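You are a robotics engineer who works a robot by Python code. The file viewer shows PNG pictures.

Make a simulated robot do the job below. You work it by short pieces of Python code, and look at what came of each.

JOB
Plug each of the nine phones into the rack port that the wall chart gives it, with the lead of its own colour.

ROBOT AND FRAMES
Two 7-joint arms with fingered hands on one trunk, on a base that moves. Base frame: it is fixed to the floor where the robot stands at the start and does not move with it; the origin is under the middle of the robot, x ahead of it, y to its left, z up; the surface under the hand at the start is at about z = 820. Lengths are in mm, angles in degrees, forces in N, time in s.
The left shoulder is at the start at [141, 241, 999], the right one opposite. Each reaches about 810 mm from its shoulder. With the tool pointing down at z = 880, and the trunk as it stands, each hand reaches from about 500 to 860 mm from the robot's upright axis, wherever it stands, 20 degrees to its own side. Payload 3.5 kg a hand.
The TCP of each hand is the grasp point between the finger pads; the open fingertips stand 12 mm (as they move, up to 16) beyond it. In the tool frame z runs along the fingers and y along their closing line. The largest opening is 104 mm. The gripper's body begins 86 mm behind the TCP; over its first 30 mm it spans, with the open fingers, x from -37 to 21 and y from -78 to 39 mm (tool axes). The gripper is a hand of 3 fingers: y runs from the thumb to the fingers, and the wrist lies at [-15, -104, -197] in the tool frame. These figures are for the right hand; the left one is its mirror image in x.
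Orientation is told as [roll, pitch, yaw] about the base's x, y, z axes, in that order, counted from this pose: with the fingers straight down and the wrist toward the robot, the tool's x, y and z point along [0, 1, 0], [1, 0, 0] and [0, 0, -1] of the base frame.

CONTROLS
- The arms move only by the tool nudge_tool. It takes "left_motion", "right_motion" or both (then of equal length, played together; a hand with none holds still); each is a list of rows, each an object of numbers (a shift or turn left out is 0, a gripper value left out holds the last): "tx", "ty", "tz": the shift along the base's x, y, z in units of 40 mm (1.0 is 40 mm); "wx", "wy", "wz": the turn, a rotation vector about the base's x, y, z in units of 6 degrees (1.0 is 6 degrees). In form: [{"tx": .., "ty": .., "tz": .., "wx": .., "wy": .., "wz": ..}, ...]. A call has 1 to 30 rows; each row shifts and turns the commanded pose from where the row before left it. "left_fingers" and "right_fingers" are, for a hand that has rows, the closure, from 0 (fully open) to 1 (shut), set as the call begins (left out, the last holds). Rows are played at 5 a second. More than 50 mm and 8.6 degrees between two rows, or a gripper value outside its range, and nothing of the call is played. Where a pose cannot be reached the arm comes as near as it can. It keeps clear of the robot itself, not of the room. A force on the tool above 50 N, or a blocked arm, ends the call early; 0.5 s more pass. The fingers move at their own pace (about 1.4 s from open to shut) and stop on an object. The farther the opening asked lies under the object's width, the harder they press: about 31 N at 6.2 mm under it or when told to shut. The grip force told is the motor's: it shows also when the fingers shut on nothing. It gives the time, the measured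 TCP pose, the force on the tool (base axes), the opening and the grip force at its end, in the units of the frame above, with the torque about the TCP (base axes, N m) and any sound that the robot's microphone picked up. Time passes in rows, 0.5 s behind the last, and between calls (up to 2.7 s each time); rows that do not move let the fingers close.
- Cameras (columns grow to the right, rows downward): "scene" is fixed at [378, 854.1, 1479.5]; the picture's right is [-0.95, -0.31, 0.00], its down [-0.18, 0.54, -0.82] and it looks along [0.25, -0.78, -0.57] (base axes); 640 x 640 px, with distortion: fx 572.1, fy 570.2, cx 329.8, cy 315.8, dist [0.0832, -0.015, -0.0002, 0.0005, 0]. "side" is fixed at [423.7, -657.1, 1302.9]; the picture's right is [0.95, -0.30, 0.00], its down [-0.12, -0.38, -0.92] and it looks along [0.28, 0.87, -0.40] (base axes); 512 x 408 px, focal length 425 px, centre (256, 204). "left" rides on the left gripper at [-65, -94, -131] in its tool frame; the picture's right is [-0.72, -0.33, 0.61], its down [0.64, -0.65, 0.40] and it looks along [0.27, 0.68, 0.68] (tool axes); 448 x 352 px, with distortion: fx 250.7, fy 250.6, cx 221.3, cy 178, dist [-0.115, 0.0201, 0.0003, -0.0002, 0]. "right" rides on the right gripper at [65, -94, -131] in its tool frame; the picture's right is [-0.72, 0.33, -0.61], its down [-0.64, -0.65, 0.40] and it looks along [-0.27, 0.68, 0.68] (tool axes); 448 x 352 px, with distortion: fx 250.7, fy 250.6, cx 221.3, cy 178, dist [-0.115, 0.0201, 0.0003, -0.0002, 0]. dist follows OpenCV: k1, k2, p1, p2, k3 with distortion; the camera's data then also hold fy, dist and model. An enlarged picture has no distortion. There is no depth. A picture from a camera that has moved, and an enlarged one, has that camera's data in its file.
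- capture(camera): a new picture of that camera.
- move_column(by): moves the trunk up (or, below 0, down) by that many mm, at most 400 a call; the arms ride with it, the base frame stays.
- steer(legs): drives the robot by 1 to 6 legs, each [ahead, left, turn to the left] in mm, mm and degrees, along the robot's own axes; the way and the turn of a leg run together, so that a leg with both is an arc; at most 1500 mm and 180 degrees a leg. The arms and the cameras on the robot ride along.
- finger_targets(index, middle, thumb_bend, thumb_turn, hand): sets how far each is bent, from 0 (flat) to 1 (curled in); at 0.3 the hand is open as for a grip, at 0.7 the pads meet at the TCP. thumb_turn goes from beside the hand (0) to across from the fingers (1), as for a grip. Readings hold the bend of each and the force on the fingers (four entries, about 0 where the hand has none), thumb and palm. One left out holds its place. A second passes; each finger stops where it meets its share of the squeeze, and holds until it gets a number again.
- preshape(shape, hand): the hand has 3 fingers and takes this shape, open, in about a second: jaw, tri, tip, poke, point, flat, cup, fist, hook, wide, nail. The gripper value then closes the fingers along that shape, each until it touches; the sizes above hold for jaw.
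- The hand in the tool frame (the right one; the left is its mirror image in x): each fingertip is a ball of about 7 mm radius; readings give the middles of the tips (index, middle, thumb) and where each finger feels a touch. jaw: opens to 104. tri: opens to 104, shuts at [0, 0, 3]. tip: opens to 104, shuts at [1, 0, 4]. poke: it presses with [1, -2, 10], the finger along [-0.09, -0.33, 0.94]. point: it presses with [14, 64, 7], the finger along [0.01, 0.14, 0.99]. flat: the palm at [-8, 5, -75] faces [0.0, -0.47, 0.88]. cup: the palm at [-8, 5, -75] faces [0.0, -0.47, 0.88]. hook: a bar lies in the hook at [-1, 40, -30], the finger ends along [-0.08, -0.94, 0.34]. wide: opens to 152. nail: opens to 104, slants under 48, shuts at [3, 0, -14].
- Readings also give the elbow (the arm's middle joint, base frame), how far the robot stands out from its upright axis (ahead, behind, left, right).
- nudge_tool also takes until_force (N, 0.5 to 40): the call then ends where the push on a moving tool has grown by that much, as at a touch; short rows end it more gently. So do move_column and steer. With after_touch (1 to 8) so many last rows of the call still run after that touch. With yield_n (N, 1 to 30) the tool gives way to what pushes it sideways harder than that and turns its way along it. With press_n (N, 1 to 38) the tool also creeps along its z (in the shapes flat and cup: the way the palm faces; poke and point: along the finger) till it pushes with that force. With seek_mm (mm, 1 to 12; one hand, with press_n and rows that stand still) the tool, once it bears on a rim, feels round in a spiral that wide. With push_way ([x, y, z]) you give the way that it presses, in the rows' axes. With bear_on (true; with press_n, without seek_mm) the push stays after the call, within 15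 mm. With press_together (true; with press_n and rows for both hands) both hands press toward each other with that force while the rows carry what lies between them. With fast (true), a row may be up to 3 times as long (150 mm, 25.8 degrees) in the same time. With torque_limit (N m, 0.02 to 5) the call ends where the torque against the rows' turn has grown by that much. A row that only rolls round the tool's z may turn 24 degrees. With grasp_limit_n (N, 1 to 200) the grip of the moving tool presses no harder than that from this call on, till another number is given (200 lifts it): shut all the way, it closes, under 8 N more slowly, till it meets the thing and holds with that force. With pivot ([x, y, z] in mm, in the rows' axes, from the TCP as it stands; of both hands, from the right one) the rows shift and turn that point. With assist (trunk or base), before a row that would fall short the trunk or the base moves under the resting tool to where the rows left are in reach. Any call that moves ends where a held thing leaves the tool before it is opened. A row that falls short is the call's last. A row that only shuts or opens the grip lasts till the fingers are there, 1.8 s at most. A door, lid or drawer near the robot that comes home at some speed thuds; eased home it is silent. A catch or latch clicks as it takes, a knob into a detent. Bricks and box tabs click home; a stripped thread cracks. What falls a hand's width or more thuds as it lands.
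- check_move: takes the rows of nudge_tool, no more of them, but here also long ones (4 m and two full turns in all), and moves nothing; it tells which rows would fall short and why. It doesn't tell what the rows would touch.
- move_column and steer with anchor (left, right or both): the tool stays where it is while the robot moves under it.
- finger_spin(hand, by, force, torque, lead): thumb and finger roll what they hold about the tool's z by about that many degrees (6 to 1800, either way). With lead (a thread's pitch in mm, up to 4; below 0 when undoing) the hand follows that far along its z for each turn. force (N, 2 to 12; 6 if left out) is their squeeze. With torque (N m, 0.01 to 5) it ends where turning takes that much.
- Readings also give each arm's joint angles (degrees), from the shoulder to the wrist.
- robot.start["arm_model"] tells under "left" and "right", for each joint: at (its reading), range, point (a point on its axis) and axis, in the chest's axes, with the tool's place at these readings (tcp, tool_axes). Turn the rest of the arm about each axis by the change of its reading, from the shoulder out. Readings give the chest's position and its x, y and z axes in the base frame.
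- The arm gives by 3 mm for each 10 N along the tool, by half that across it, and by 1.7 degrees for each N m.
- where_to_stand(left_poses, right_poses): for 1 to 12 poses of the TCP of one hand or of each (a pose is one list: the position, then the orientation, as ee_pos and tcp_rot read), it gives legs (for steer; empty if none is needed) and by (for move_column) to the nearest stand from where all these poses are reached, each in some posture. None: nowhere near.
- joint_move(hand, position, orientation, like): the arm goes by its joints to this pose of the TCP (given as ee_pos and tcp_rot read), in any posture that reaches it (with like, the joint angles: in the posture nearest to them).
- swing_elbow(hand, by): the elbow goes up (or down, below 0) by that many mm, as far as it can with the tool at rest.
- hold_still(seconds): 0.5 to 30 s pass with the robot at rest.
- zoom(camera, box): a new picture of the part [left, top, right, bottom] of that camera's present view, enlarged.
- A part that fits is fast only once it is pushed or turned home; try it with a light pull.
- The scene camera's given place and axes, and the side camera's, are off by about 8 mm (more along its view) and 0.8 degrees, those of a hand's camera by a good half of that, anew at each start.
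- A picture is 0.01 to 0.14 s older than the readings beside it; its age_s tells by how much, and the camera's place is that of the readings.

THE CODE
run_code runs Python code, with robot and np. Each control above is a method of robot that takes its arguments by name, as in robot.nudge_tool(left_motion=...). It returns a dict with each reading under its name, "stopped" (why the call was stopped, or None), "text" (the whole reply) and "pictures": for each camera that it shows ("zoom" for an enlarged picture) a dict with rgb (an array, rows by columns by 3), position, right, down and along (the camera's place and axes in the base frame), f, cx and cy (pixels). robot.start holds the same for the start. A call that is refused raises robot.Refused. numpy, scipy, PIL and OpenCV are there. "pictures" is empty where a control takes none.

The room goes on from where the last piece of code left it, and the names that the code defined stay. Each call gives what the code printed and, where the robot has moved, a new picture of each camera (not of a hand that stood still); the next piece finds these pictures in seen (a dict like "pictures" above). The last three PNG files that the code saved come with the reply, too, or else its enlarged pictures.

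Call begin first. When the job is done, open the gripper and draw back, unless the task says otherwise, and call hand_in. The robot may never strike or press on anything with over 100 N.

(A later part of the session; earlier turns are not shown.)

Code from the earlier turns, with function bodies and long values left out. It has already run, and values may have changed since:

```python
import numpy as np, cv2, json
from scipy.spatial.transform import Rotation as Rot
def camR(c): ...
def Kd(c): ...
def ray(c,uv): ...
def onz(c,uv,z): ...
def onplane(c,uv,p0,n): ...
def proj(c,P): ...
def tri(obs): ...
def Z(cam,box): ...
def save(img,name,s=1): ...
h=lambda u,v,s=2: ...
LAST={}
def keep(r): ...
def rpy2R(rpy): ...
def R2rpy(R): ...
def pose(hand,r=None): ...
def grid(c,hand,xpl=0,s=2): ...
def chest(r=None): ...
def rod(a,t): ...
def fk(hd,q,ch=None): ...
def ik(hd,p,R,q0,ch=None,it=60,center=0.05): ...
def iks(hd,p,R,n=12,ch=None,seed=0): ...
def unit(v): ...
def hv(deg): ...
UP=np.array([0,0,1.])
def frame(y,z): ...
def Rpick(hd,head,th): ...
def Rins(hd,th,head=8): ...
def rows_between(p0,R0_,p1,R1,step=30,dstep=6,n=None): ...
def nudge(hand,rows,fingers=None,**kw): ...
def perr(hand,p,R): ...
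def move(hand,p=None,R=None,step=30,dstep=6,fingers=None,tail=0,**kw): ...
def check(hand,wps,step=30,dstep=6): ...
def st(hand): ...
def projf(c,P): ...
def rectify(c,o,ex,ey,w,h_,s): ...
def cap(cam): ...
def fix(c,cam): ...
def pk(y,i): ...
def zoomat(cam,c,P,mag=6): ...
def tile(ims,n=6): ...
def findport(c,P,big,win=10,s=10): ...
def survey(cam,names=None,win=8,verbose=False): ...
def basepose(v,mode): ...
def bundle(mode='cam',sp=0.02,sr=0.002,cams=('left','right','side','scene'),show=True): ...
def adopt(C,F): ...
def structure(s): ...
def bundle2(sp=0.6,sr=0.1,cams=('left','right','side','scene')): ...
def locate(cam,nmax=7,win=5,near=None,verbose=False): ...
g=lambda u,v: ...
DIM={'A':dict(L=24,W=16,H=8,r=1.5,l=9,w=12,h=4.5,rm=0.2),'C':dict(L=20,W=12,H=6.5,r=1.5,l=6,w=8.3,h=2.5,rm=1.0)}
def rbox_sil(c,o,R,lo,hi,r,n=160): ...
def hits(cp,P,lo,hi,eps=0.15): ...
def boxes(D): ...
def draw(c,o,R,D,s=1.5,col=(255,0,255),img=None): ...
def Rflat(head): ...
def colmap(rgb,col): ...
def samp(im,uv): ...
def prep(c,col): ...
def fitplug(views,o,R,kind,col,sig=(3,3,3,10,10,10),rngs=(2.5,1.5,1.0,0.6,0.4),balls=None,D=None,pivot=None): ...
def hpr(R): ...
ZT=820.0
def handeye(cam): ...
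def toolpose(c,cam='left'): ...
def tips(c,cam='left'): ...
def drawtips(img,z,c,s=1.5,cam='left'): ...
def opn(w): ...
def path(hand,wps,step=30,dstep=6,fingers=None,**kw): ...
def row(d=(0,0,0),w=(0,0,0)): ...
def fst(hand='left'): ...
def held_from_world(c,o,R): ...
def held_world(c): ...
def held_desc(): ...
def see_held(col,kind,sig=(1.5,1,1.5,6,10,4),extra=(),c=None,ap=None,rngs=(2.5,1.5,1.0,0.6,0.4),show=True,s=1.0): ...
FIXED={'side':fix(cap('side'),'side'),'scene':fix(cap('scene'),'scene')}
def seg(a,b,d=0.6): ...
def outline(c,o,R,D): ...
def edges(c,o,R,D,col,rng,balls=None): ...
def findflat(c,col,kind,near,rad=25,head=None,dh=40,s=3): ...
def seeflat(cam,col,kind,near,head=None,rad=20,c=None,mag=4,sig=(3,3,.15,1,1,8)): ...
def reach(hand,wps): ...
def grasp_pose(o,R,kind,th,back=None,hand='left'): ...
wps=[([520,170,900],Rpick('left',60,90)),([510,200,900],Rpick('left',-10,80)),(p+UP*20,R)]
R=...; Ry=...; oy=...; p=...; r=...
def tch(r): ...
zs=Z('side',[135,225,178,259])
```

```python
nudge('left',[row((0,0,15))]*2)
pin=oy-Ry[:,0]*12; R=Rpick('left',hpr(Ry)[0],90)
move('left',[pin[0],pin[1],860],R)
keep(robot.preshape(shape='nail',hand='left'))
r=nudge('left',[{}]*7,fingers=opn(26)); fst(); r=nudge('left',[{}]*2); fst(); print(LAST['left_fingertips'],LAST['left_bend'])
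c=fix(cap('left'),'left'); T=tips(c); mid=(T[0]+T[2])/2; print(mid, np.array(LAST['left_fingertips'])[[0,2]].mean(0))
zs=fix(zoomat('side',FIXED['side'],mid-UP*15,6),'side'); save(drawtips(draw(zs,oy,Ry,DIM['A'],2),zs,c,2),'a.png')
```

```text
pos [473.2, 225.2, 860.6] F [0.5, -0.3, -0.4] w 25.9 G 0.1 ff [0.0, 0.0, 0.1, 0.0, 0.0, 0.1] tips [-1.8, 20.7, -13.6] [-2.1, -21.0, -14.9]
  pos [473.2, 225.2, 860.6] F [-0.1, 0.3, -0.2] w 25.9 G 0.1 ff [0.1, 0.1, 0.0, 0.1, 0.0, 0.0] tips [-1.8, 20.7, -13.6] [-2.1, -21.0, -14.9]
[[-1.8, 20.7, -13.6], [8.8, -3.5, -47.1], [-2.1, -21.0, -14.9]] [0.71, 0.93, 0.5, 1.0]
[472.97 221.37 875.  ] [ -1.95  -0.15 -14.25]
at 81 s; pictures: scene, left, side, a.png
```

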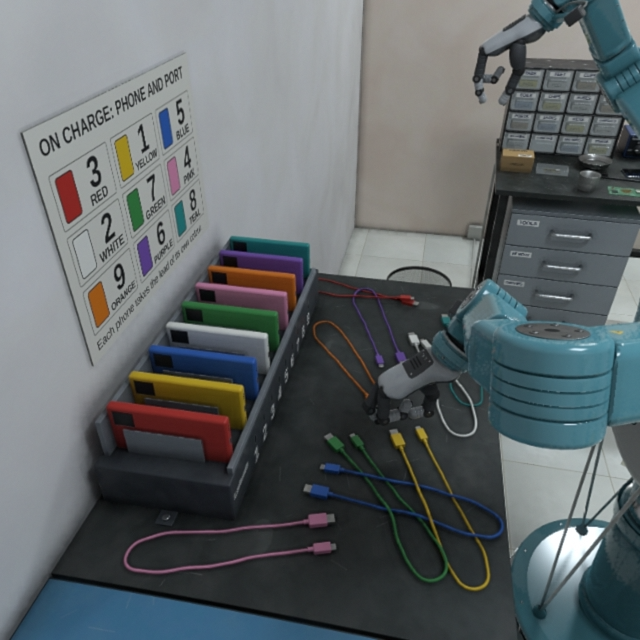

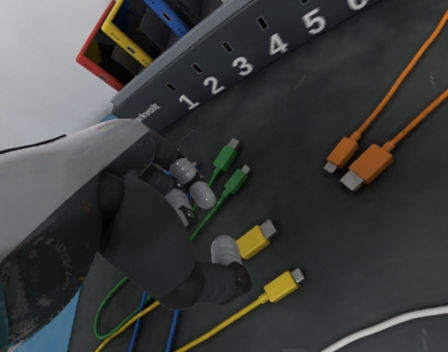

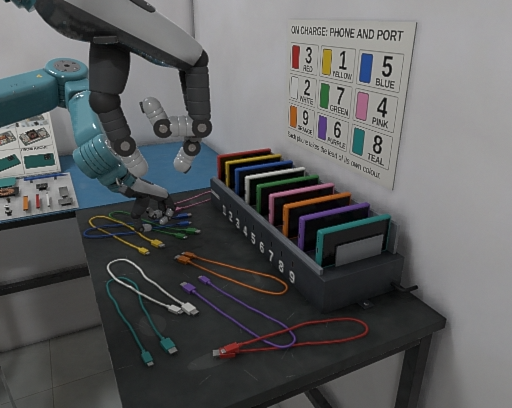

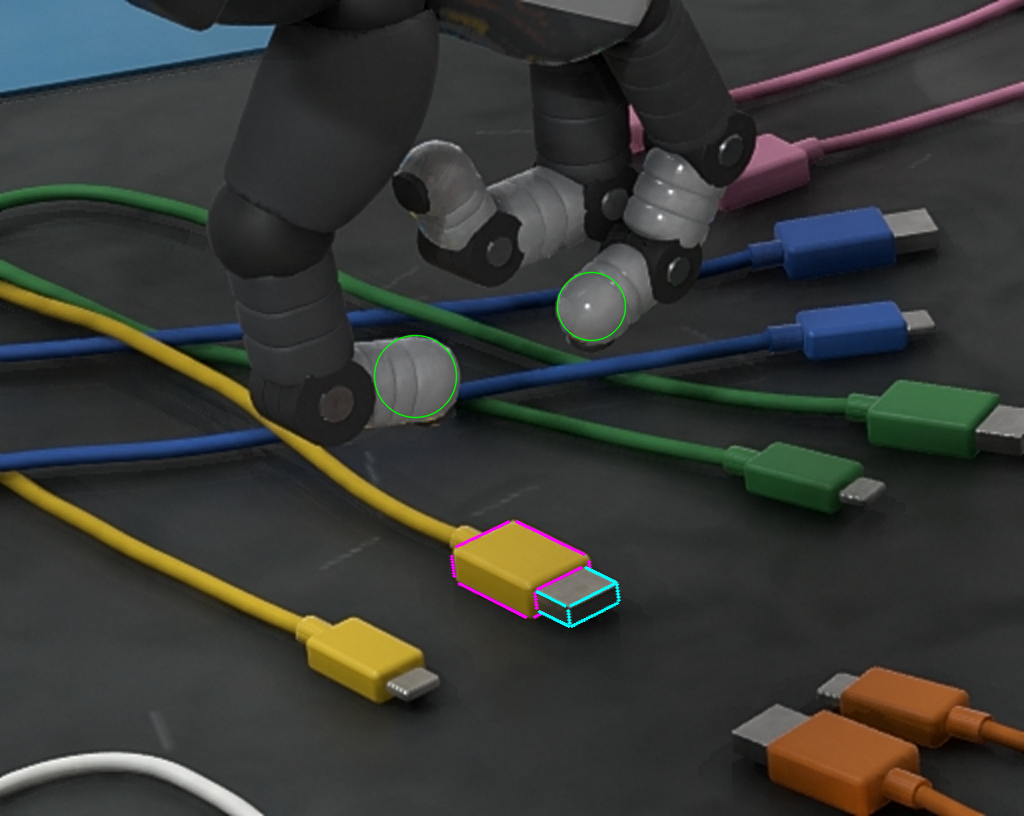

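```python
keep(robot.preshape(shape='tip',hand='left'))
r=nudge('left',[{}]*7,fingers=opn(24))
c=fix(cap('left'),'left'); oy,Ry,zy=seeflat('left','yellow','A',[472,224],-57,rad=8,c=c)
p,R=grasp_pose(oy,Ry,'A',90); tp,tR=toolpose(c); d=p-tp; d[2]+=4
r=nudge('left',[row(d/3)]*3+[{}]); fst()
r=nudge('left',[row((0,0,-1))]*9,until_force=2.5); fst()
r=nudge('left',[{}]*3,fingers=1,grasp_limit_n=5); fst(); print(LAST.get('left_touch'))
r=nudge('left',[{}]*8,press_n=20,push_way=[0,0,-1]); fst(); print(r.get('left_touch'))
r=nudge('left',[{}]*3,fingers=1,grasp_limit_n=12,press_n=20,push_way=[0,0,-1]); fst(); print(r.get('left_touch'))
r=nudge('left',[row((0,0,4))]*3); fst(); print(r.get('left_touch'))
c=fix(cap('left'),'left'); tp,tR=toolpose(c); held_from_world(c,oy+UP*(tp[2]-830.5),Ry)
ims=[]
for k in range(4):
    o,R_,vs,c=see_held('yellow','A',extra=['side'],show=False); ims+=[draw(vs[0],o,R_,DIM['A'],1)]
    r=keep(robot.hold_still(seconds=3)); print(r['clock'],r['stopped'],r.get('left_touch'),r['left_grip_width'])
    if r['left_grip_width']<8: break
save(tile(ims,2),'a.png')
```

```text
left yellow A centre [471.89 223.89 824.11] [-57.57  -0.03   1.08] 0.99 ['95+85/221']
  pos [471.6, 226.2, 834.0] F [-0.1, 0.0, -0.7] w 24.1 G 0.1 ff [0.0, 0.0, 0.0, 0.1, 0.1, 0.1] tips [0.1, 18.8, 4.6] [0.6, -19.7, 3.2]
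STOPPED: stopped in row 5 (left hand): the force on the tool changed by as much as was asked; the commanded pose now lies on the row's line, as far along as the tool got
  pos [472.1, 227.4, 832.7] F [0.2, -0.3, 0.0] w 24.2 G 0.0 ff [0.0, 0.0, 0.1, 0.0, 0.2, 0.0] tips [0.1, 18.8, 4.6] [0.6, -19.7, 3.2]
  pos [472.0, 227.4, 832.8] F [-0.2, 0.6, -0.1] w 9.0 G 5.3 ff [5.7, 0.1, 0.0, 0.0, 5.1, 0.1] tips [-0.4, 12.7, 4.0] [0.0, -12.7, 3.2]
[[-1.1, 8.5, 5.4], None, [-1.1, -7.7, 4.8]]
  pos [472.6, 227.1, 832.5] F [-3.3, 2.2, 19.4] w 9.0 G 5.2 ff [13.9, 0.0, 0.0, 0.1, 17.0, 0.1] tips [-0.4, 12.7, 4.0] [0.0, -12.7, 3.2]
[[-2.6, 12.3, 8.7], None, [-1.7, -14.0, 8.9]]
  pos [472.4, 224.8, 832.4] F [-2.0, 0.4, 18.6] w 10.3 G 11.5 ff [18.9, 0.0, 0.1, 0.0, 21.8, 0.0] tips [-0.6, 11.8, 4.6] [0.8, -12.6, 3.3]
[[-1.5, 9.4, 7.5], None, [-1.0, -11.9, 6.3]]
  pos [471.8, 226.0, 834.6] F [0.1, -1.2, 0.9] w 10.3 G 12.0 ff [11.8, 0.0, 0.0, 0.0, 11.1, 0.0] tips [-0.6, 11.8, 4.6] [0.8, -12.6, 3.3]
[[0.6, 7.9, 4.2], None, [0.1, -7.6, 5.1]]
 held theta 96.0 skew 1.3 roll 2.1 pinch in plug [-13.79   1.34   4.76] ['33+24/220', '16+23/223'] | world [476.57 213.91 829.77] [-56.34   6.2   -2.04]
94.6 None [[0.3, 7.9, 3.9], None, [1.3, -8.0, 4.8]] 10.3
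 held theta 89.0 skew -3.4 roll -3.9 pinch in plug [-13.68   0.7    4.31] ['57+86/222', '24+22/222'] | world [476.33 214.5  828.23] [-61.1   -0.87   4.12]
97.6 None [[0.1, 8.1, 4.2], None, [0.7, -8.6, 4.7]] 10.3
 held theta 86.5 skew -6.4 roll -5.8 pinch in plug [-12.34  -0.77   6.75] ['33+82/222', '25+37/223'] | world [476.61 216.5  825.45] [-64.1   -3.37   5.76]
100.6 None [[-0.4, 7.8, 3.9], None, [0.4, -8.7, 5.1]] 10.3
 held theta 87.6 skew -6.4 roll -6.0 pinch in plug [-12.41  -1.07   7.12] ['29+85/222', '31+37/223'] | world [477.04 216.49 825.34] [-64.03  -2.26   6.03]
103.6 None [[-0.8, 4.0, 3.6], None, [3.0, -8.1, 10.0]] 8.7
at 104 s; pictures: scene, left, side, a.png
```

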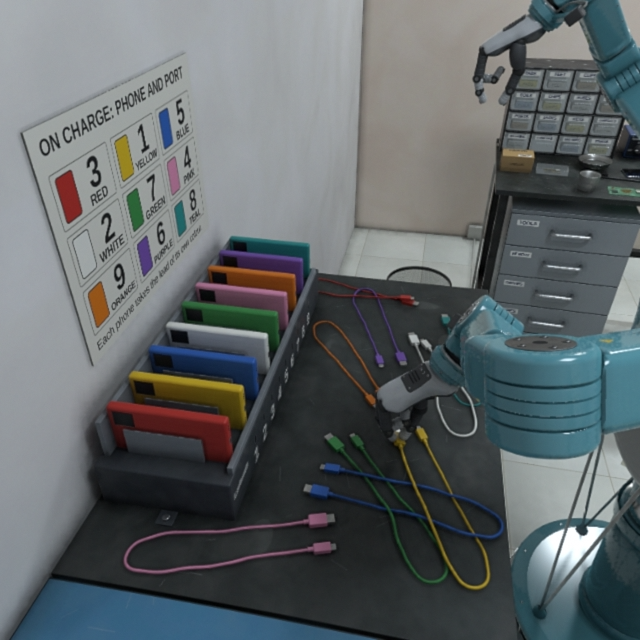

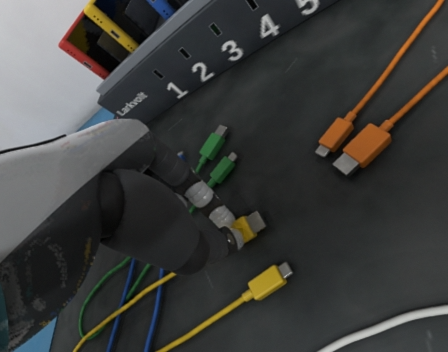

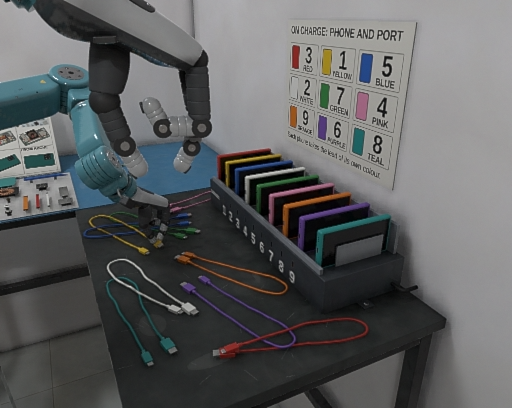

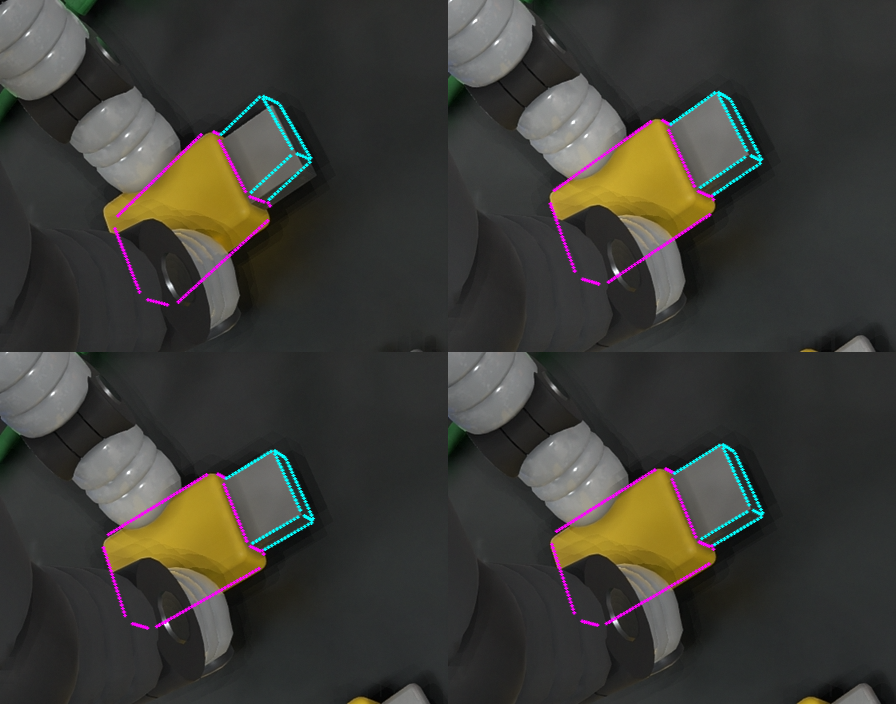

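```python
zs=fix(zoomat('side',FIXED['side'],oy,12),'side'); 
a=cv2.resize(vs[1]['rgb'][104:304,131:381],None,fx=3,fy=3,interpolation=cv2.INTER_CUBIC)
b=cv2.resize(zs['rgb'],(750,600),interpolation=cv2.INTER_CUBIC)
save(tile([a,b],2),'a.png'); fst()
```

```text
pos [471.9, 228.0, 836.5] F [0.2, 0.0, 2.1] w 8.7 G 12.4 ff [9.6, 0.1, 0.0, 0.1, 11.8, 0.0] tips [-1.1, 8.7, 2.7] [0.8, -9.1, 2.3]
at 104 s; pictures: a.png
```

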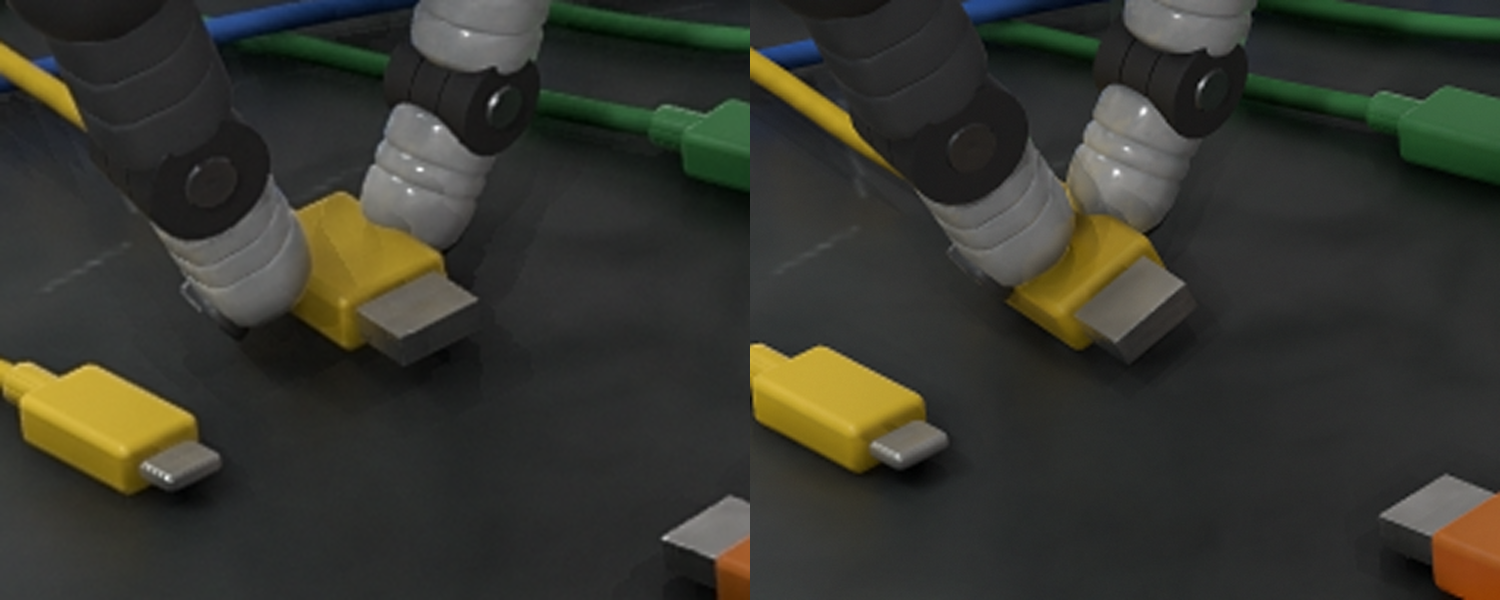

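```python
def snap(P,cam='side',mag=12,s=1):
    z=zoomat(cam,FIXED[cam],P,mag); return z['rgb']
ims=[]
r=nudge('left',[{}]*3,fingers=opn(16)); fst(); ims.append(snap(oy))
r=nudge('left',[{}]*3,fingers=opn(28)); fst(); ims.append(snap(oy))
r=nudge('left',[row((0,0,10))]*2); fst(); ims.append(snap(oy))
save(tile(ims,3),'a.png')
```

```text
pos [471.3, 227.1, 837.1] F [-0.6, 0.1, 2.2] w 13.8 G 0.0 ff [0.2, 0.0, 0.1, 0.1, 1.9, 0.0] tips [-0.9, 11.2, 2.6] [0.4, -13.0, 1.7]
  pos [471.8, 225.8, 835.9] F [-0.7, -0.7, 0.6] w 28.4 G 0.1 ff [0.1, 0.0, 0.0, 0.0, 0.1, 0.0] tips [-0.4, 21.2, 4.3] [-0.2, -22.8, 3.0]
  pos [472.8, 227.2, 855.2] F [-0.6, -0.2, 0.9] w 28.4 G 0.1 ff [0.0, 0.0, 0.0, 0.0, 0.0, 0.0] tips [-0.4, 21.2, 4.3] [-0.2, -22.8, 3.0]
at 107 s; pictures: scene, left, side, a.png
```

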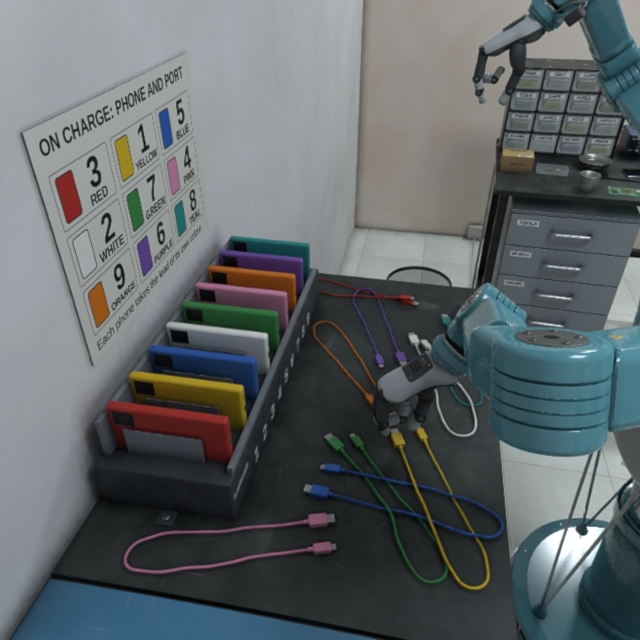

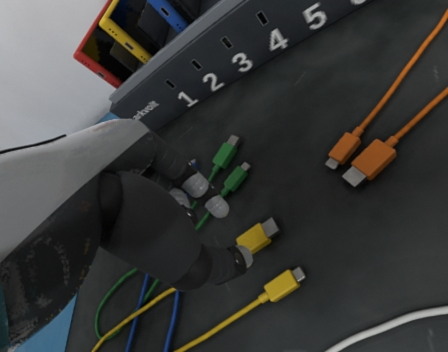

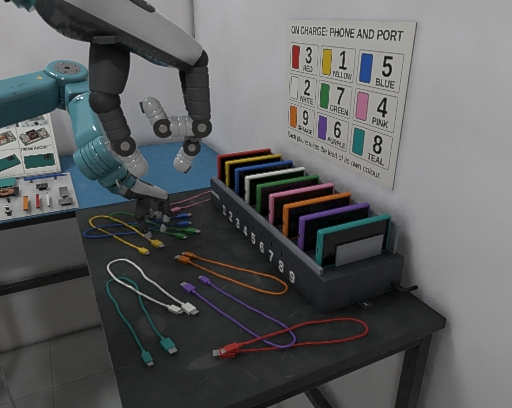

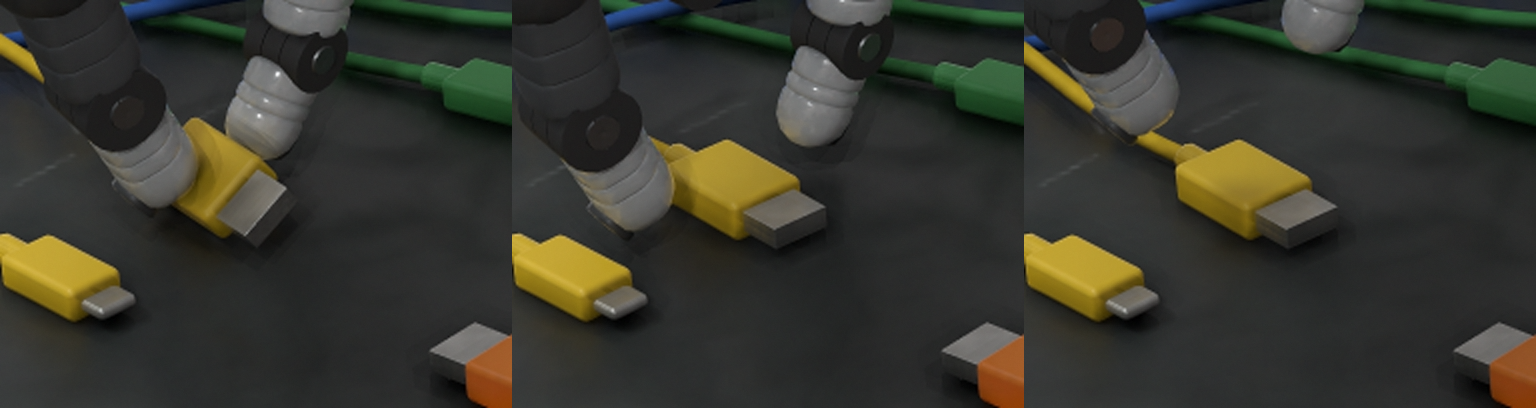

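```python
c=fix(cap('left'),'left'); oy,Ry,zy=seeflat('left','yellow','A',[472,224],-57,rad=8,c=c)
T=tips(c); u=Ry[:,1].copy(); u[2]=0; u=unit(u)
cen=oy-Ry[:,0]*12; tgt=cen+u*(8-1.0); tgt[2]=ZT+8+6.6+3
d=tgt-T[0]; print(d)
r=nudge('left',[row(d/3)]*3+[{}]); fst()
r=nudge('left',[row((0,0,-0.8))]*9,until_force=2); fst(); print(r.get('left_touch'))
ims=[snap(oy)]
for k in range(5):
    r=nudge('left',[row(u*1.0)]*3,press_n=3,push_way=[0,0,-1]); fst(); print(r.get('left_touch')); ims.append(snap(oy))
save(tile(ims,3),'a.png')
```

```text
left yellow A centre [471.09 224.47 824.05] [-60.45  -0.12   0.72] 1.04 ['98+88/222']
[-12.26 -10.98 -13.33]
  pos [460.0, 216.2, 842.7] F [-0.6, 0.8, -0.1] w 28.3 G 0.1 ff [0.0, 0.0, 0.1, 0.1, 0.1, 0.0] tips [-0.4, 21.2, 4.3] [-0.2, -22.8, 3.0]
STOPPED: stopped in row 7 (left hand): the force on the tool changed by as much as was asked; the commanded pose now lies on the row's line, as far along as the tool got
  pos [459.8, 216.5, 838.9] F [-0.1, -1.0, -0.3] w 30.8 G 0.0 ff [0.0, 0.0, 0.1, 0.0, 0.2, 0.0] tips [-0.2, 20.8, 3.2] [-0.2, -22.8, 3.0]
None
  pos [462.4, 216.2, 839.4] F [-1.8, -0.8, 5.1] w 25.1 G 0.0 ff [0.1, 0.0, 0.0, 0.0, 4.9, 0.1] tips [0.4, 20.5, 4.6] [0.8, -22.6, 4.4]
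[None, None, [-2.6, -27.4, 13.7]]
  pos [464.6, 217.8, 838.4] F [0.0, -0.2, 1.2] w 26.7 G 0.0 ff [0.0, 0.0, 0.1, 0.0, 1.2, 0.1] tips [0.4, 20.5, 4.6] [-0.4, -19.8, 2.4]
[None, None, [-3.5, -23.4, 11.8]]
  pos [469.0, 219.1, 837.9] F [0.3, 0.3, 1.6] w 27.5 G 0.1 ff [0.1, 0.0, 0.0, 0.0, 2.0, 0.0] tips [0.4, 20.5, 4.6] [0.6, -21.8, 3.5]
[None, None, [-4.3, -24.8, 11.9]]
  pos [471.0, 221.1, 835.3] F [0.2, 0.4, 0.1] w 27.0 G 0.1 ff [0.0, 0.0, 0.0, 0.0, 0.1, 0.0] tips [0.4, 20.5, 4.6] [0.6, -21.8, 3.5]
None
  pos [474.6, 224.6, 832.5] F [-0.4, -0.6, 0.8] w 27.0 G 0.1 ff [1.2, 0.0, 0.1, 0.0, 0.0, 0.0] tips [0.4, 20.5, 4.6] [0.6, -21.8, 3.5]
[[-2.6, 23.7, 13.5], None, None]
at 115 s; pictures: scene, left, side, a.png
```

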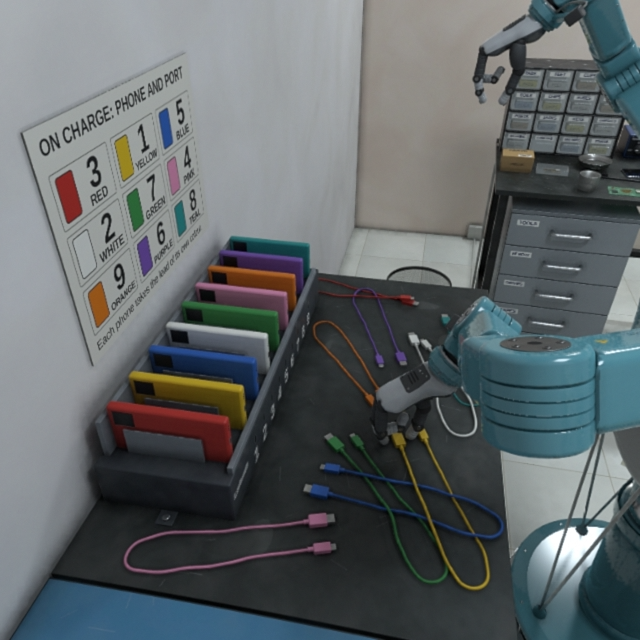

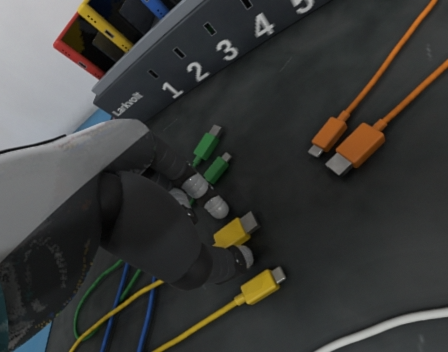

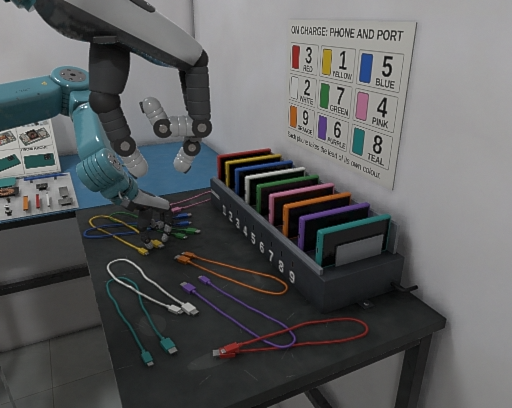

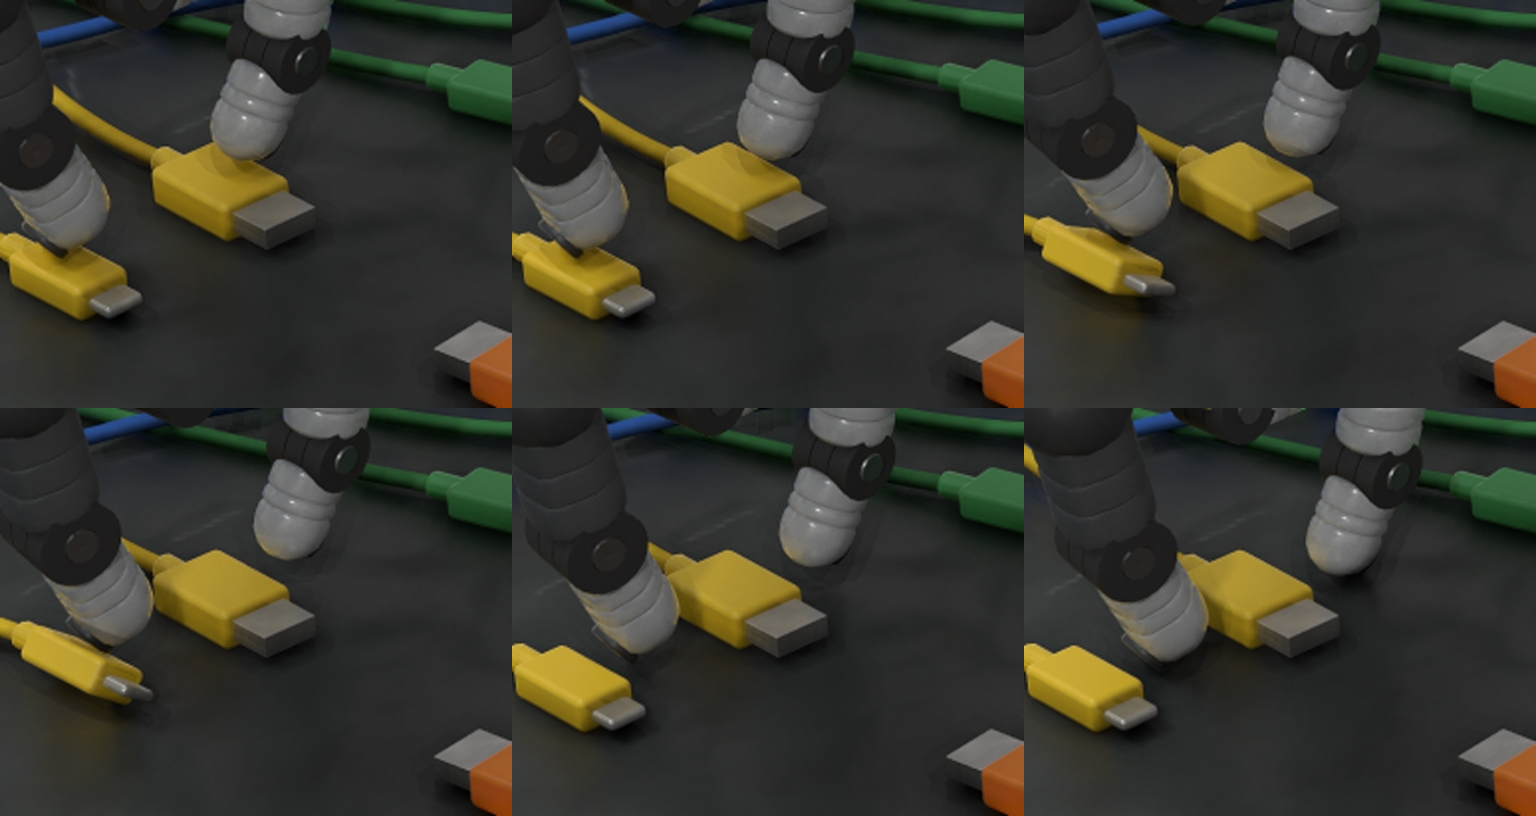

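```python
def Raxis(a,deg): return Rot.from_rotvec(unit(a)*deg,degrees=True).as_matrix()
nudge('left',[row((0,0,10))]*2)
R=Raxis(hv(hpr(Ry)[0]),-7)@Rpick('left',hpr(Ry)[0],90)
cen=oy-Ry[:,0]*12; move('left',[cen[0],cen[1],853],R,fingers=opn(15)); nudge('left',[{}]*2); fst()
c=fix(cap('left'),'left'); oy,Ry,zy=seeflat('left','yellow','A',[472,224],-57,rad=8,c=c)
T=tips(c); u=-Ry[:,1].copy(); u[2]=0; u=unit(u)
cen=oy-Ry[:,0]*12; tgt=cen+u*(8-1.5); tgt[2]=ZT+8+7.8+2
d=tgt-T[2]; print(d, T[0]-T[2])
r=nudge('left',[row(d/3)]*3+[{}]); fst()
r=nudge('left',[row((0,0,-0.8))]*9,until_force=3); fst(); print(r.get('left_touch'))
ims=[snap(oy)]
r=nudge('left',[row((0,0,-0.5))]*2); fst(); print(r.get('left_touch'))
for k in range(5):
    r=nudge('left',[row(u*1.0)]*3); fst(); print(r.get('left_touch')); ims.append(snap(oy))
save(tile(ims,3),'a.png')
```

```text
pos [471.5, 224.4, 853.2] F [-0.2, -0.3, 0.2] w 15.1 G 0.1 ff [0.0, 0.0, 0.0, 0.0, 0.0, 0.0] tips [0.3, 14.1, 3.8] [0.4, -15.1, 3.1]
  left yellow A centre [470.21 223.64 824.09] [-59.87  -0.21   0.66] 0.83 ['93+89/223']
[  7.67   2.73 -13.04] [25.22 14.08 -4.32]
  pos [478.4, 227.2, 839.7] F [0.4, -0.1, -0.1] w 15.1 G 0.1 ff [0.1, 0.0, 0.1, 0.0, 0.0, 0.0] tips [0.3, 14.1, 3.8] [0.4, -15.1, 3.1]
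STOPPED: stopped in row 7 (left hand): the force on the tool changed by as much as was asked; the commanded pose now lies on the row's line, as far along as the tool got
  pos [478.9, 227.3, 837.2] F [-0.5, 0.1, 1.2] w 14.2 G 0.1 ff [0.0, 0.1, 0.0, 0.0, 1.4, 0.0] tips [0.3, 14.1, 3.8] [0.4, -15.1, 3.1]
[None, None, [0.2, -14.1, 9.6]]
  pos [478.9, 227.6, 836.9] F [0.8, 0.2, 2.3] w 14.4 G 0.0 ff [0.0, 0.1, 0.0, 0.0, 2.4, 0.0] tips [0.3, 14.1, 3.8] [0.4, -15.1, 3.1]
[None, None, [-0.3, -13.7, 10.2]]
  pos [476.2, 225.5, 837.3] F [0.8, 0.5, 3.0] w 14.7 G 0.1 ff [0.0, 0.0, 0.0, 0.0, 2.7, 0.0] tips [0.3, 14.1, 3.8] [0.4, -15.1, 3.1]
[None, None, [-0.2, -13.3, 9.2]]
  pos [474.7, 226.0, 835.8] F [-1.0, -0.5, 2.1] w 13.2 G 0.0 ff [0.1, 0.0, 0.1, 0.0, 2.1, 0.1] tips [0.3, 14.1, 3.8] [0.3, -16.0, 3.8]
[None, None, [0.2, -12.5, 7.9]]
  pos [470.3, 223.2, 834.9] F [-0.6, -0.5, 0.2] w 15.3 G 0.0 ff [0.0, 0.0, 0.1, 0.1, 0.0, 0.0] tips [0.3, 14.1, 3.8] [0.2, -14.7, 2.8]
None
  pos [468.4, 220.8, 834.8] F [0.0, 0.4, -0.1] w 15.3 G 0.1 ff [0.1, 0.0, 0.0, 0.1, 0.0, 0.1] tips [0.3, 14.1, 3.8] [0.2, -14.7, 2.8]
None
  pos [464.5, 219.4, 835.9] F [0.4, 0.2, 0.1] w 15.3 G 0.1 ff [0.0, 0.0, 0.0, 0.0, 0.1, 0.1] tips [0.3, 14.1, 3.8] [0.2, -14.7, 2.8]
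None
at 126 s; pictures: scene, left, side, a.png
```

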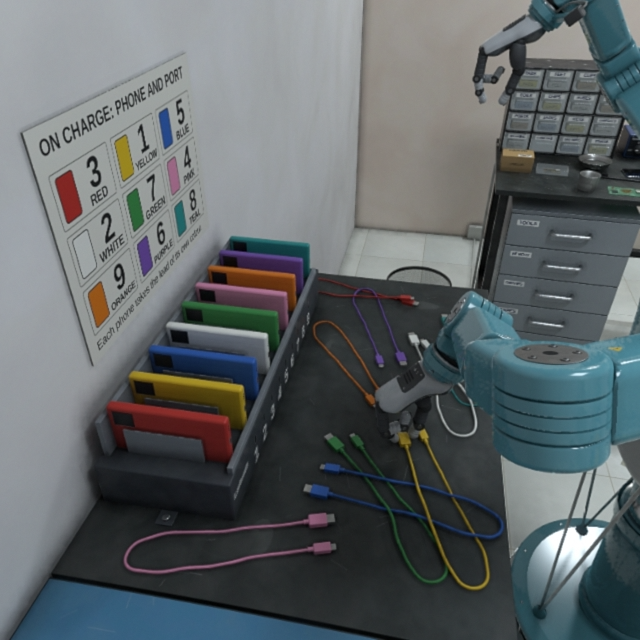

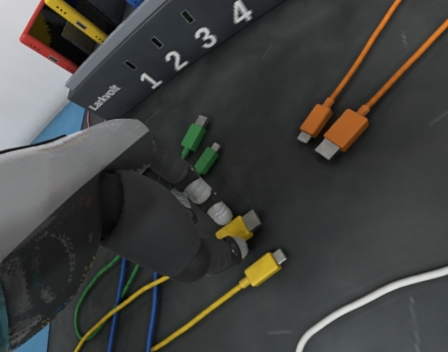

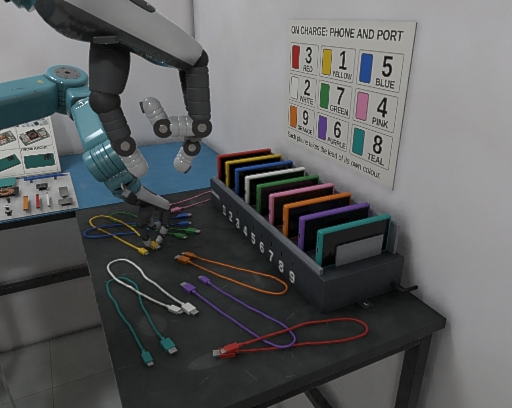

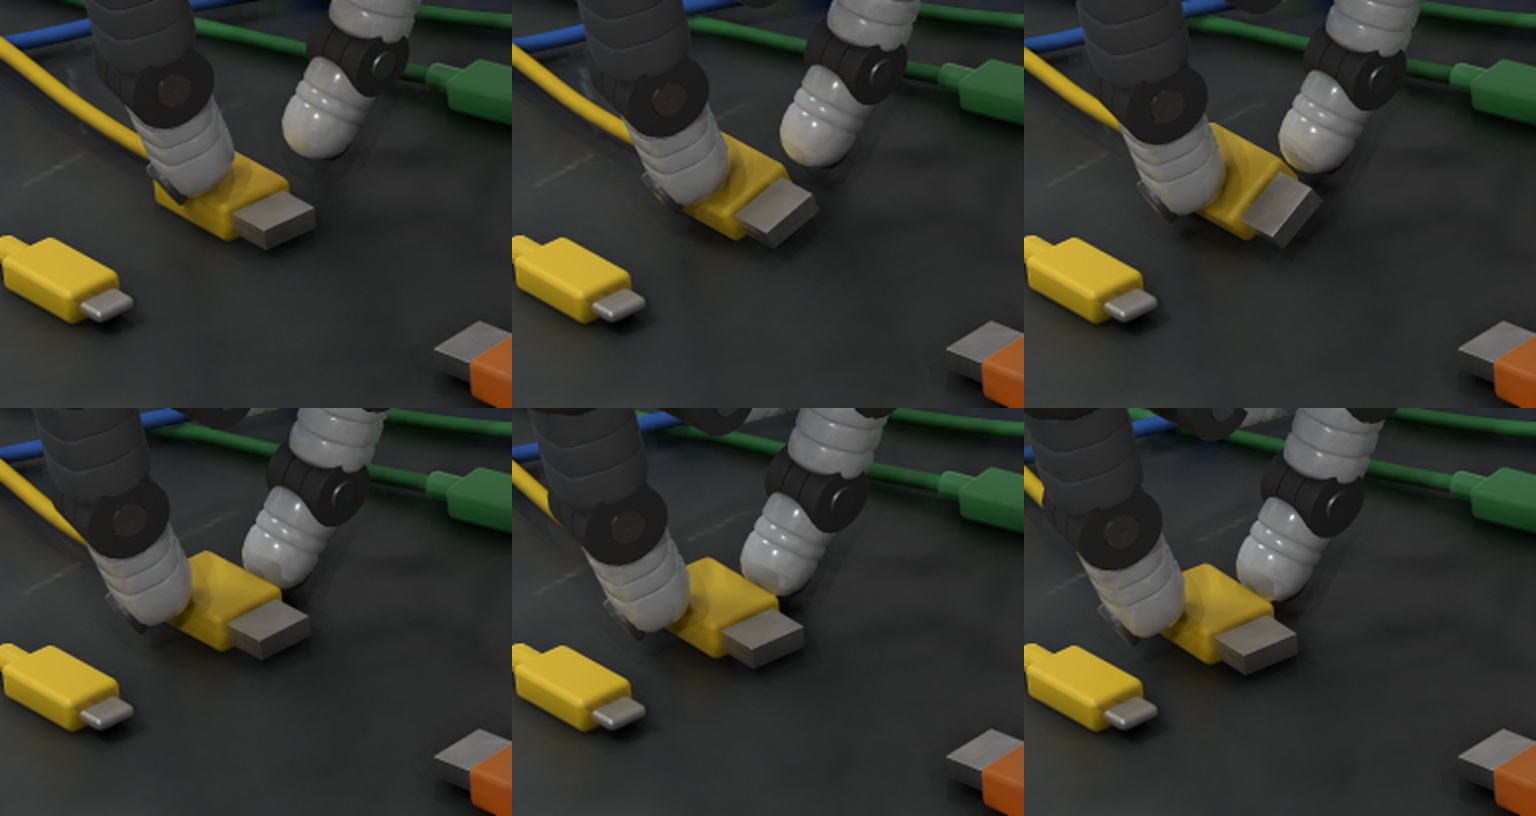

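```python
nudge('left',[row((0,0,9))]*2,fingers=opn(26)); nudge('left',[{}]*2); fst()
c=fix(cap('left'),'left'); oy,Ry,zy=seeflat('left','yellow','A',[465,220],-57,rad=12,c=c)
T=tips(c); u=-Ry[:,1].copy(); u[2]=0; u=unit(u)
cen=oy-Ry[:,0]*12; tgt=cen+u*(8-2.0); tgt[2]=ZT+8+7.8+2
d=tgt-T[2]; print(d, T[0]-T[2])
r=nudge('left',[row(d/3)]*3+[{}]); fst()
r=nudge('left',[row((0,0,-0.8))]*9,until_force=3); fst(); print(r.get('left_touch'))
ims=[snap(oy)]
r=nudge('left',[row((0,0,-0.5))]*2); fst(); print(r.get('left_touch'))
for k,dz in enumerate([0,0,-0.2,-0.4,-0.5]):
    r=nudge('left',[row(u*1.0+UP*dz)]*3); fst(); print(r.get('left_touch')); ims.append(snap(oy))
save(tile(ims,3),'a.png')
```

```text
pos [465.2, 221.6, 852.5] F [-0.1, 0.4, -0.1] w 25.8 G 0.0 ff [0.0, 0.1, 0.0, 0.0, 0.0, 0.0] tips [-0.1, 20.0, 4.4] [0.5, -20.9, 2.9]
  left yellow A centre [463.32 220.46 824.11] [-64.08  -0.32   0.61] 0.98 ['92+85/223']
[ 11.43   6.93 -14.55] [35.5  19.29 -6.56]
  pos [477.4, 227.6, 838.3] F [0.5, -0.3, 0.6] w 25.8 G 0.1 ff [0.0, 0.1, 0.0, 0.0, 0.1, 0.1] tips [-0.1, 20.0, 4.4] [0.5, -20.9, 2.9]
STOPPED: stopped in row 7 (left hand): the force on the tool changed by as much as was asked; the commanded pose now lies on the row's line, as far along as the tool got
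  pos [476.5, 226.2, 835.7] F [-0.6, -0.2, 2.3] w 23.8 G 0.0 ff [0.1, 0.1, 0.0, 0.0, 2.2, 0.0] tips [-0.1, 20.0, 4.4] [0.5, -20.9, 2.9]
[None, None, [0.3, -20.2, 9.9]]
  pos [477.3, 225.8, 834.9] F [0.9, 0.3, 3.9] w 24.8 G 0.0 ff [0.1, 0.0, 0.1, 0.0, 4.3, 0.0] tips [-0.1, 20.0, 4.4] [0.7, -19.5, 2.4]
[None, None, [0.0, -20.1, 9.9]]
  pos [475.6, 226.1, 834.7] F [0.4, 0.1, 2.9] w 26.3 G 0.1 ff [0.0, 0.0, 0.1, 0.0, 2.5, 0.1] tips [-0.1, 20.0, 4.4] [-0.4, -21.0, 3.0]
[None, None, [-0.4, -18.7, 9.0]]
  pos [472.7, 225.9, 836.5] F [0.7, 0.6, 2.9] w 26.4 G 0.0 ff [1.0, 0.1, 0.0, 0.1, 1.3, 0.0] tips [-0.1, 20.0, 4.4] [-0.3, -21.8, 2.9]
[[-2.8, 21.8, 11.9], None, [0.1, -18.4, 8.1]]
  pos [470.5, 223.0, 834.7] F [0.9, 1.6, 2.1] w 25.1 G 0.1 ff [2.4, 0.0, 0.1, 0.0, 0.5, 0.0] tips [-0.1, 20.0, 4.4] [-0.5, -21.3, 3.2]
[[-1.2, 21.9, 11.3], None, [0.1, -17.3, 9.0]]
  pos [467.5, 223.5, 833.9] F [1.5, 1.2, 8.2] w 25.6 G 0.1 ff [7.0, 0.0, 0.0, 0.0, 0.1, 0.0] tips [0.3, 21.7, 4.1] [-0.5, -21.3, 3.2]
[[-3.2, 22.9, 12.3], None, None]
  pos [466.2, 221.3, 834.6] F [1.9, 0.1, 7.6] w 26.3 G 0.1 ff [7.4, 0.0, 0.0, 0.1, 0.1, 0.0] tips [-0.1, 18.7, 3.0] [-0.5, -21.3, 3.2]
[[-3.1, 20.5, 12.0], None, None]
at 136 s; pictures: scene, left, side, a.png
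```

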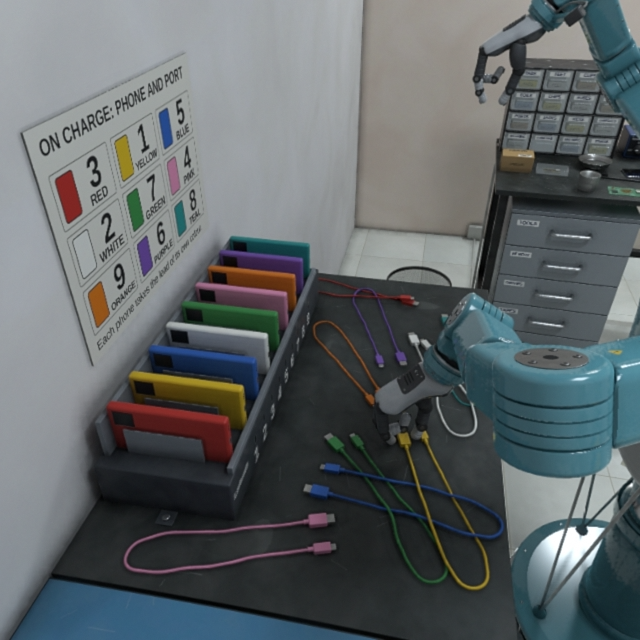

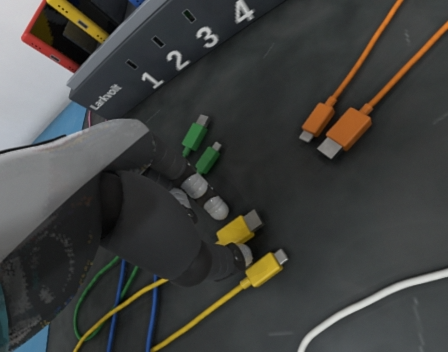

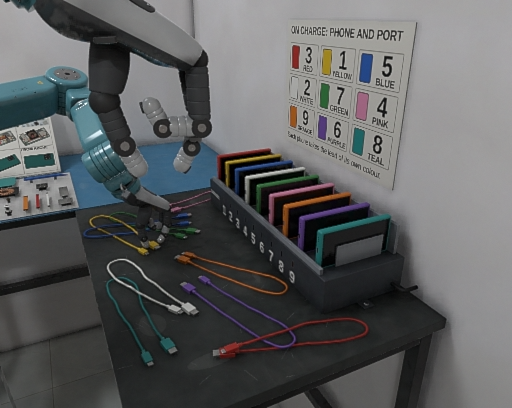

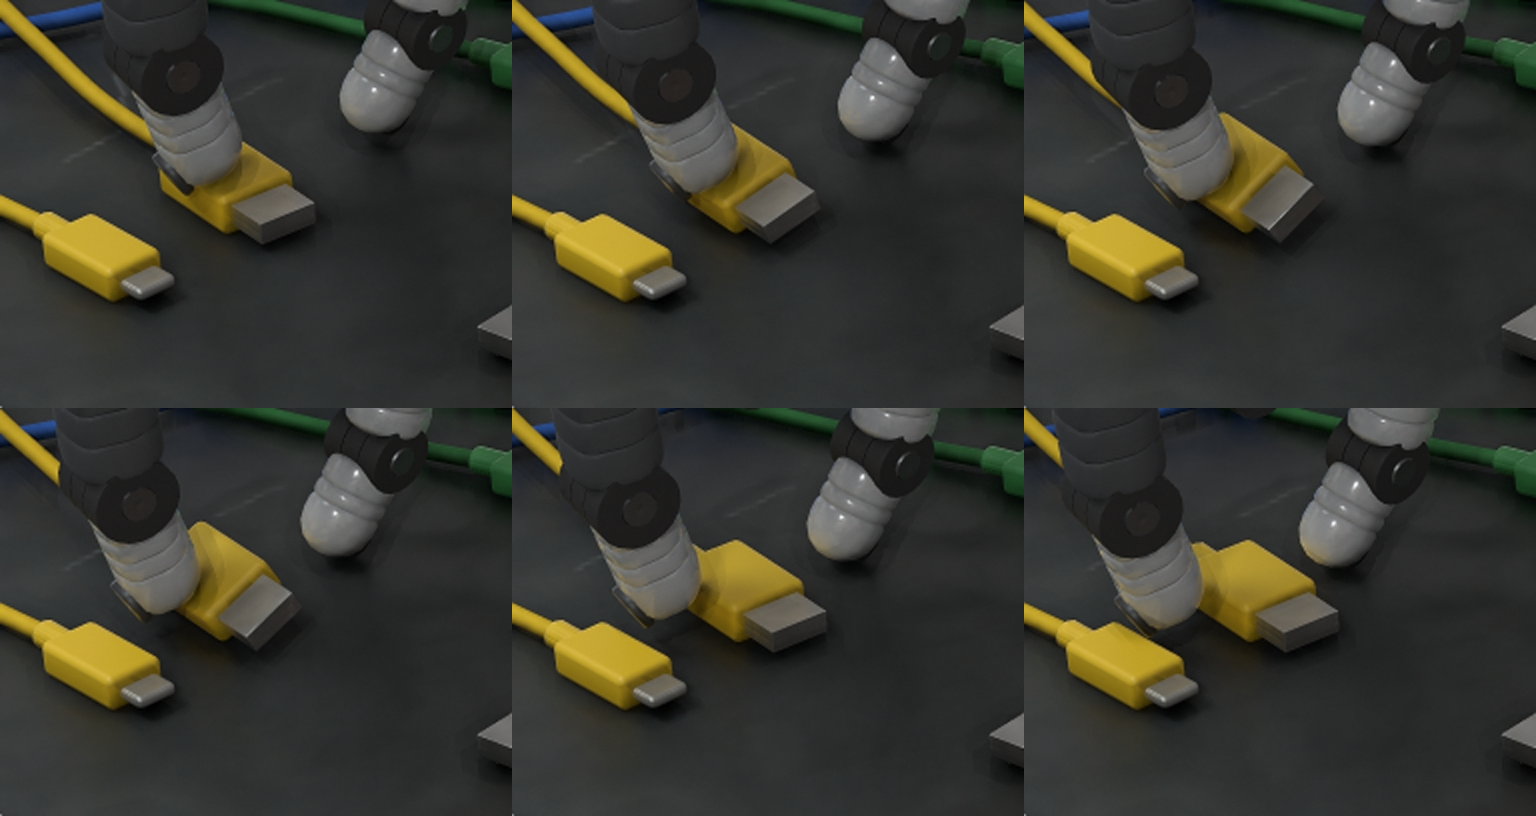

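```python
def tipover(col,kind,near,head,d0=3.5,beta=2,opening=26,deep=1.5,pts=None,n=1,th=90,show=True,close=False):
    D=DIM[kind]; R=Raxis(hv(head),-beta)@Rpick('left',head,th)
    p,_=pose('left')
    if p[2]<848: nudge('left',[row((0,0,(852-p[2])/2))]*2)
    move('left',[near[0],near[1],852],R,fingers=opn(opening),tail=1)
    c=fix(cap('left'),'left'); o,Rp,zy=seeflat('left',col,kind,near,head,rad=12,c=c)
    T=tips(c); u=-Rp[:,1].copy(); u[2]=0; u=unit(u); cen=o-Rp[:,0]*D['L']/2
    tgt=cen+u*(D['W']/2-d0); tgt[2]=ZT+D['H']+7.8+1.5; d=tgt-T[2]
    nudge('left',[row(d/3)]*3+[{}])
    r=robot.nudge_tool(left_motion=[row((0,0,-0.8))]*9,until_force=3); keep(r); fst(); print(r.get('left_touch'))
    ims=[snap(cen)]
    pts=pts or [(0,-deep),(4.4,-deep),(7,-deep-0.3),(9.5,-deep-1),(12,-deep-2),(14,-deep-3.3)]
    rows=[];last=np.zeros(3)
    for a,b in pts:
        q=u*a+UP*b; rows+=[row((q-last)/n)]*n; last=q
    r=nudge('left',rows); fst(); print(r.get('left_touch')); ims.append(snap(cen))
    return cen,u,ims
cen,u,ims=tipover('yellow','A',[463,220],-64)
save(tile(ims,3),'a.png')
```

```text
left yellow A centre [462.55 219.59 824.1 ] [-63.73  -0.31   0.9 ] 0.98 ['89+86/222']
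  pos [478.9, 228.2, 840.7] F [0.6, -0.8, 1.9] w 24.1 G 0.0 ff [0.0, 0.0, 0.0, 0.1, 2.3, 0.0] tips [-0.4, 20.5, 4.7] [-0.5, -21.3, 3.2]
[None, None, [-3.2, -23.2, 11.7]]
  pos [466.0, 223.1, 834.4] F [-0.2, -0.5, 0.8] w 24.9 G 0.1 ff [0.1, 0.0, 0.0, 0.0, 0.5, 0.0] tips [-0.4, 20.5, 4.7] [-0.5, -21.3, 3.2]
[None, None, [-0.2, -15.7, 7.8]]
at 142 s; pictures: scene, left, side, a.png
```

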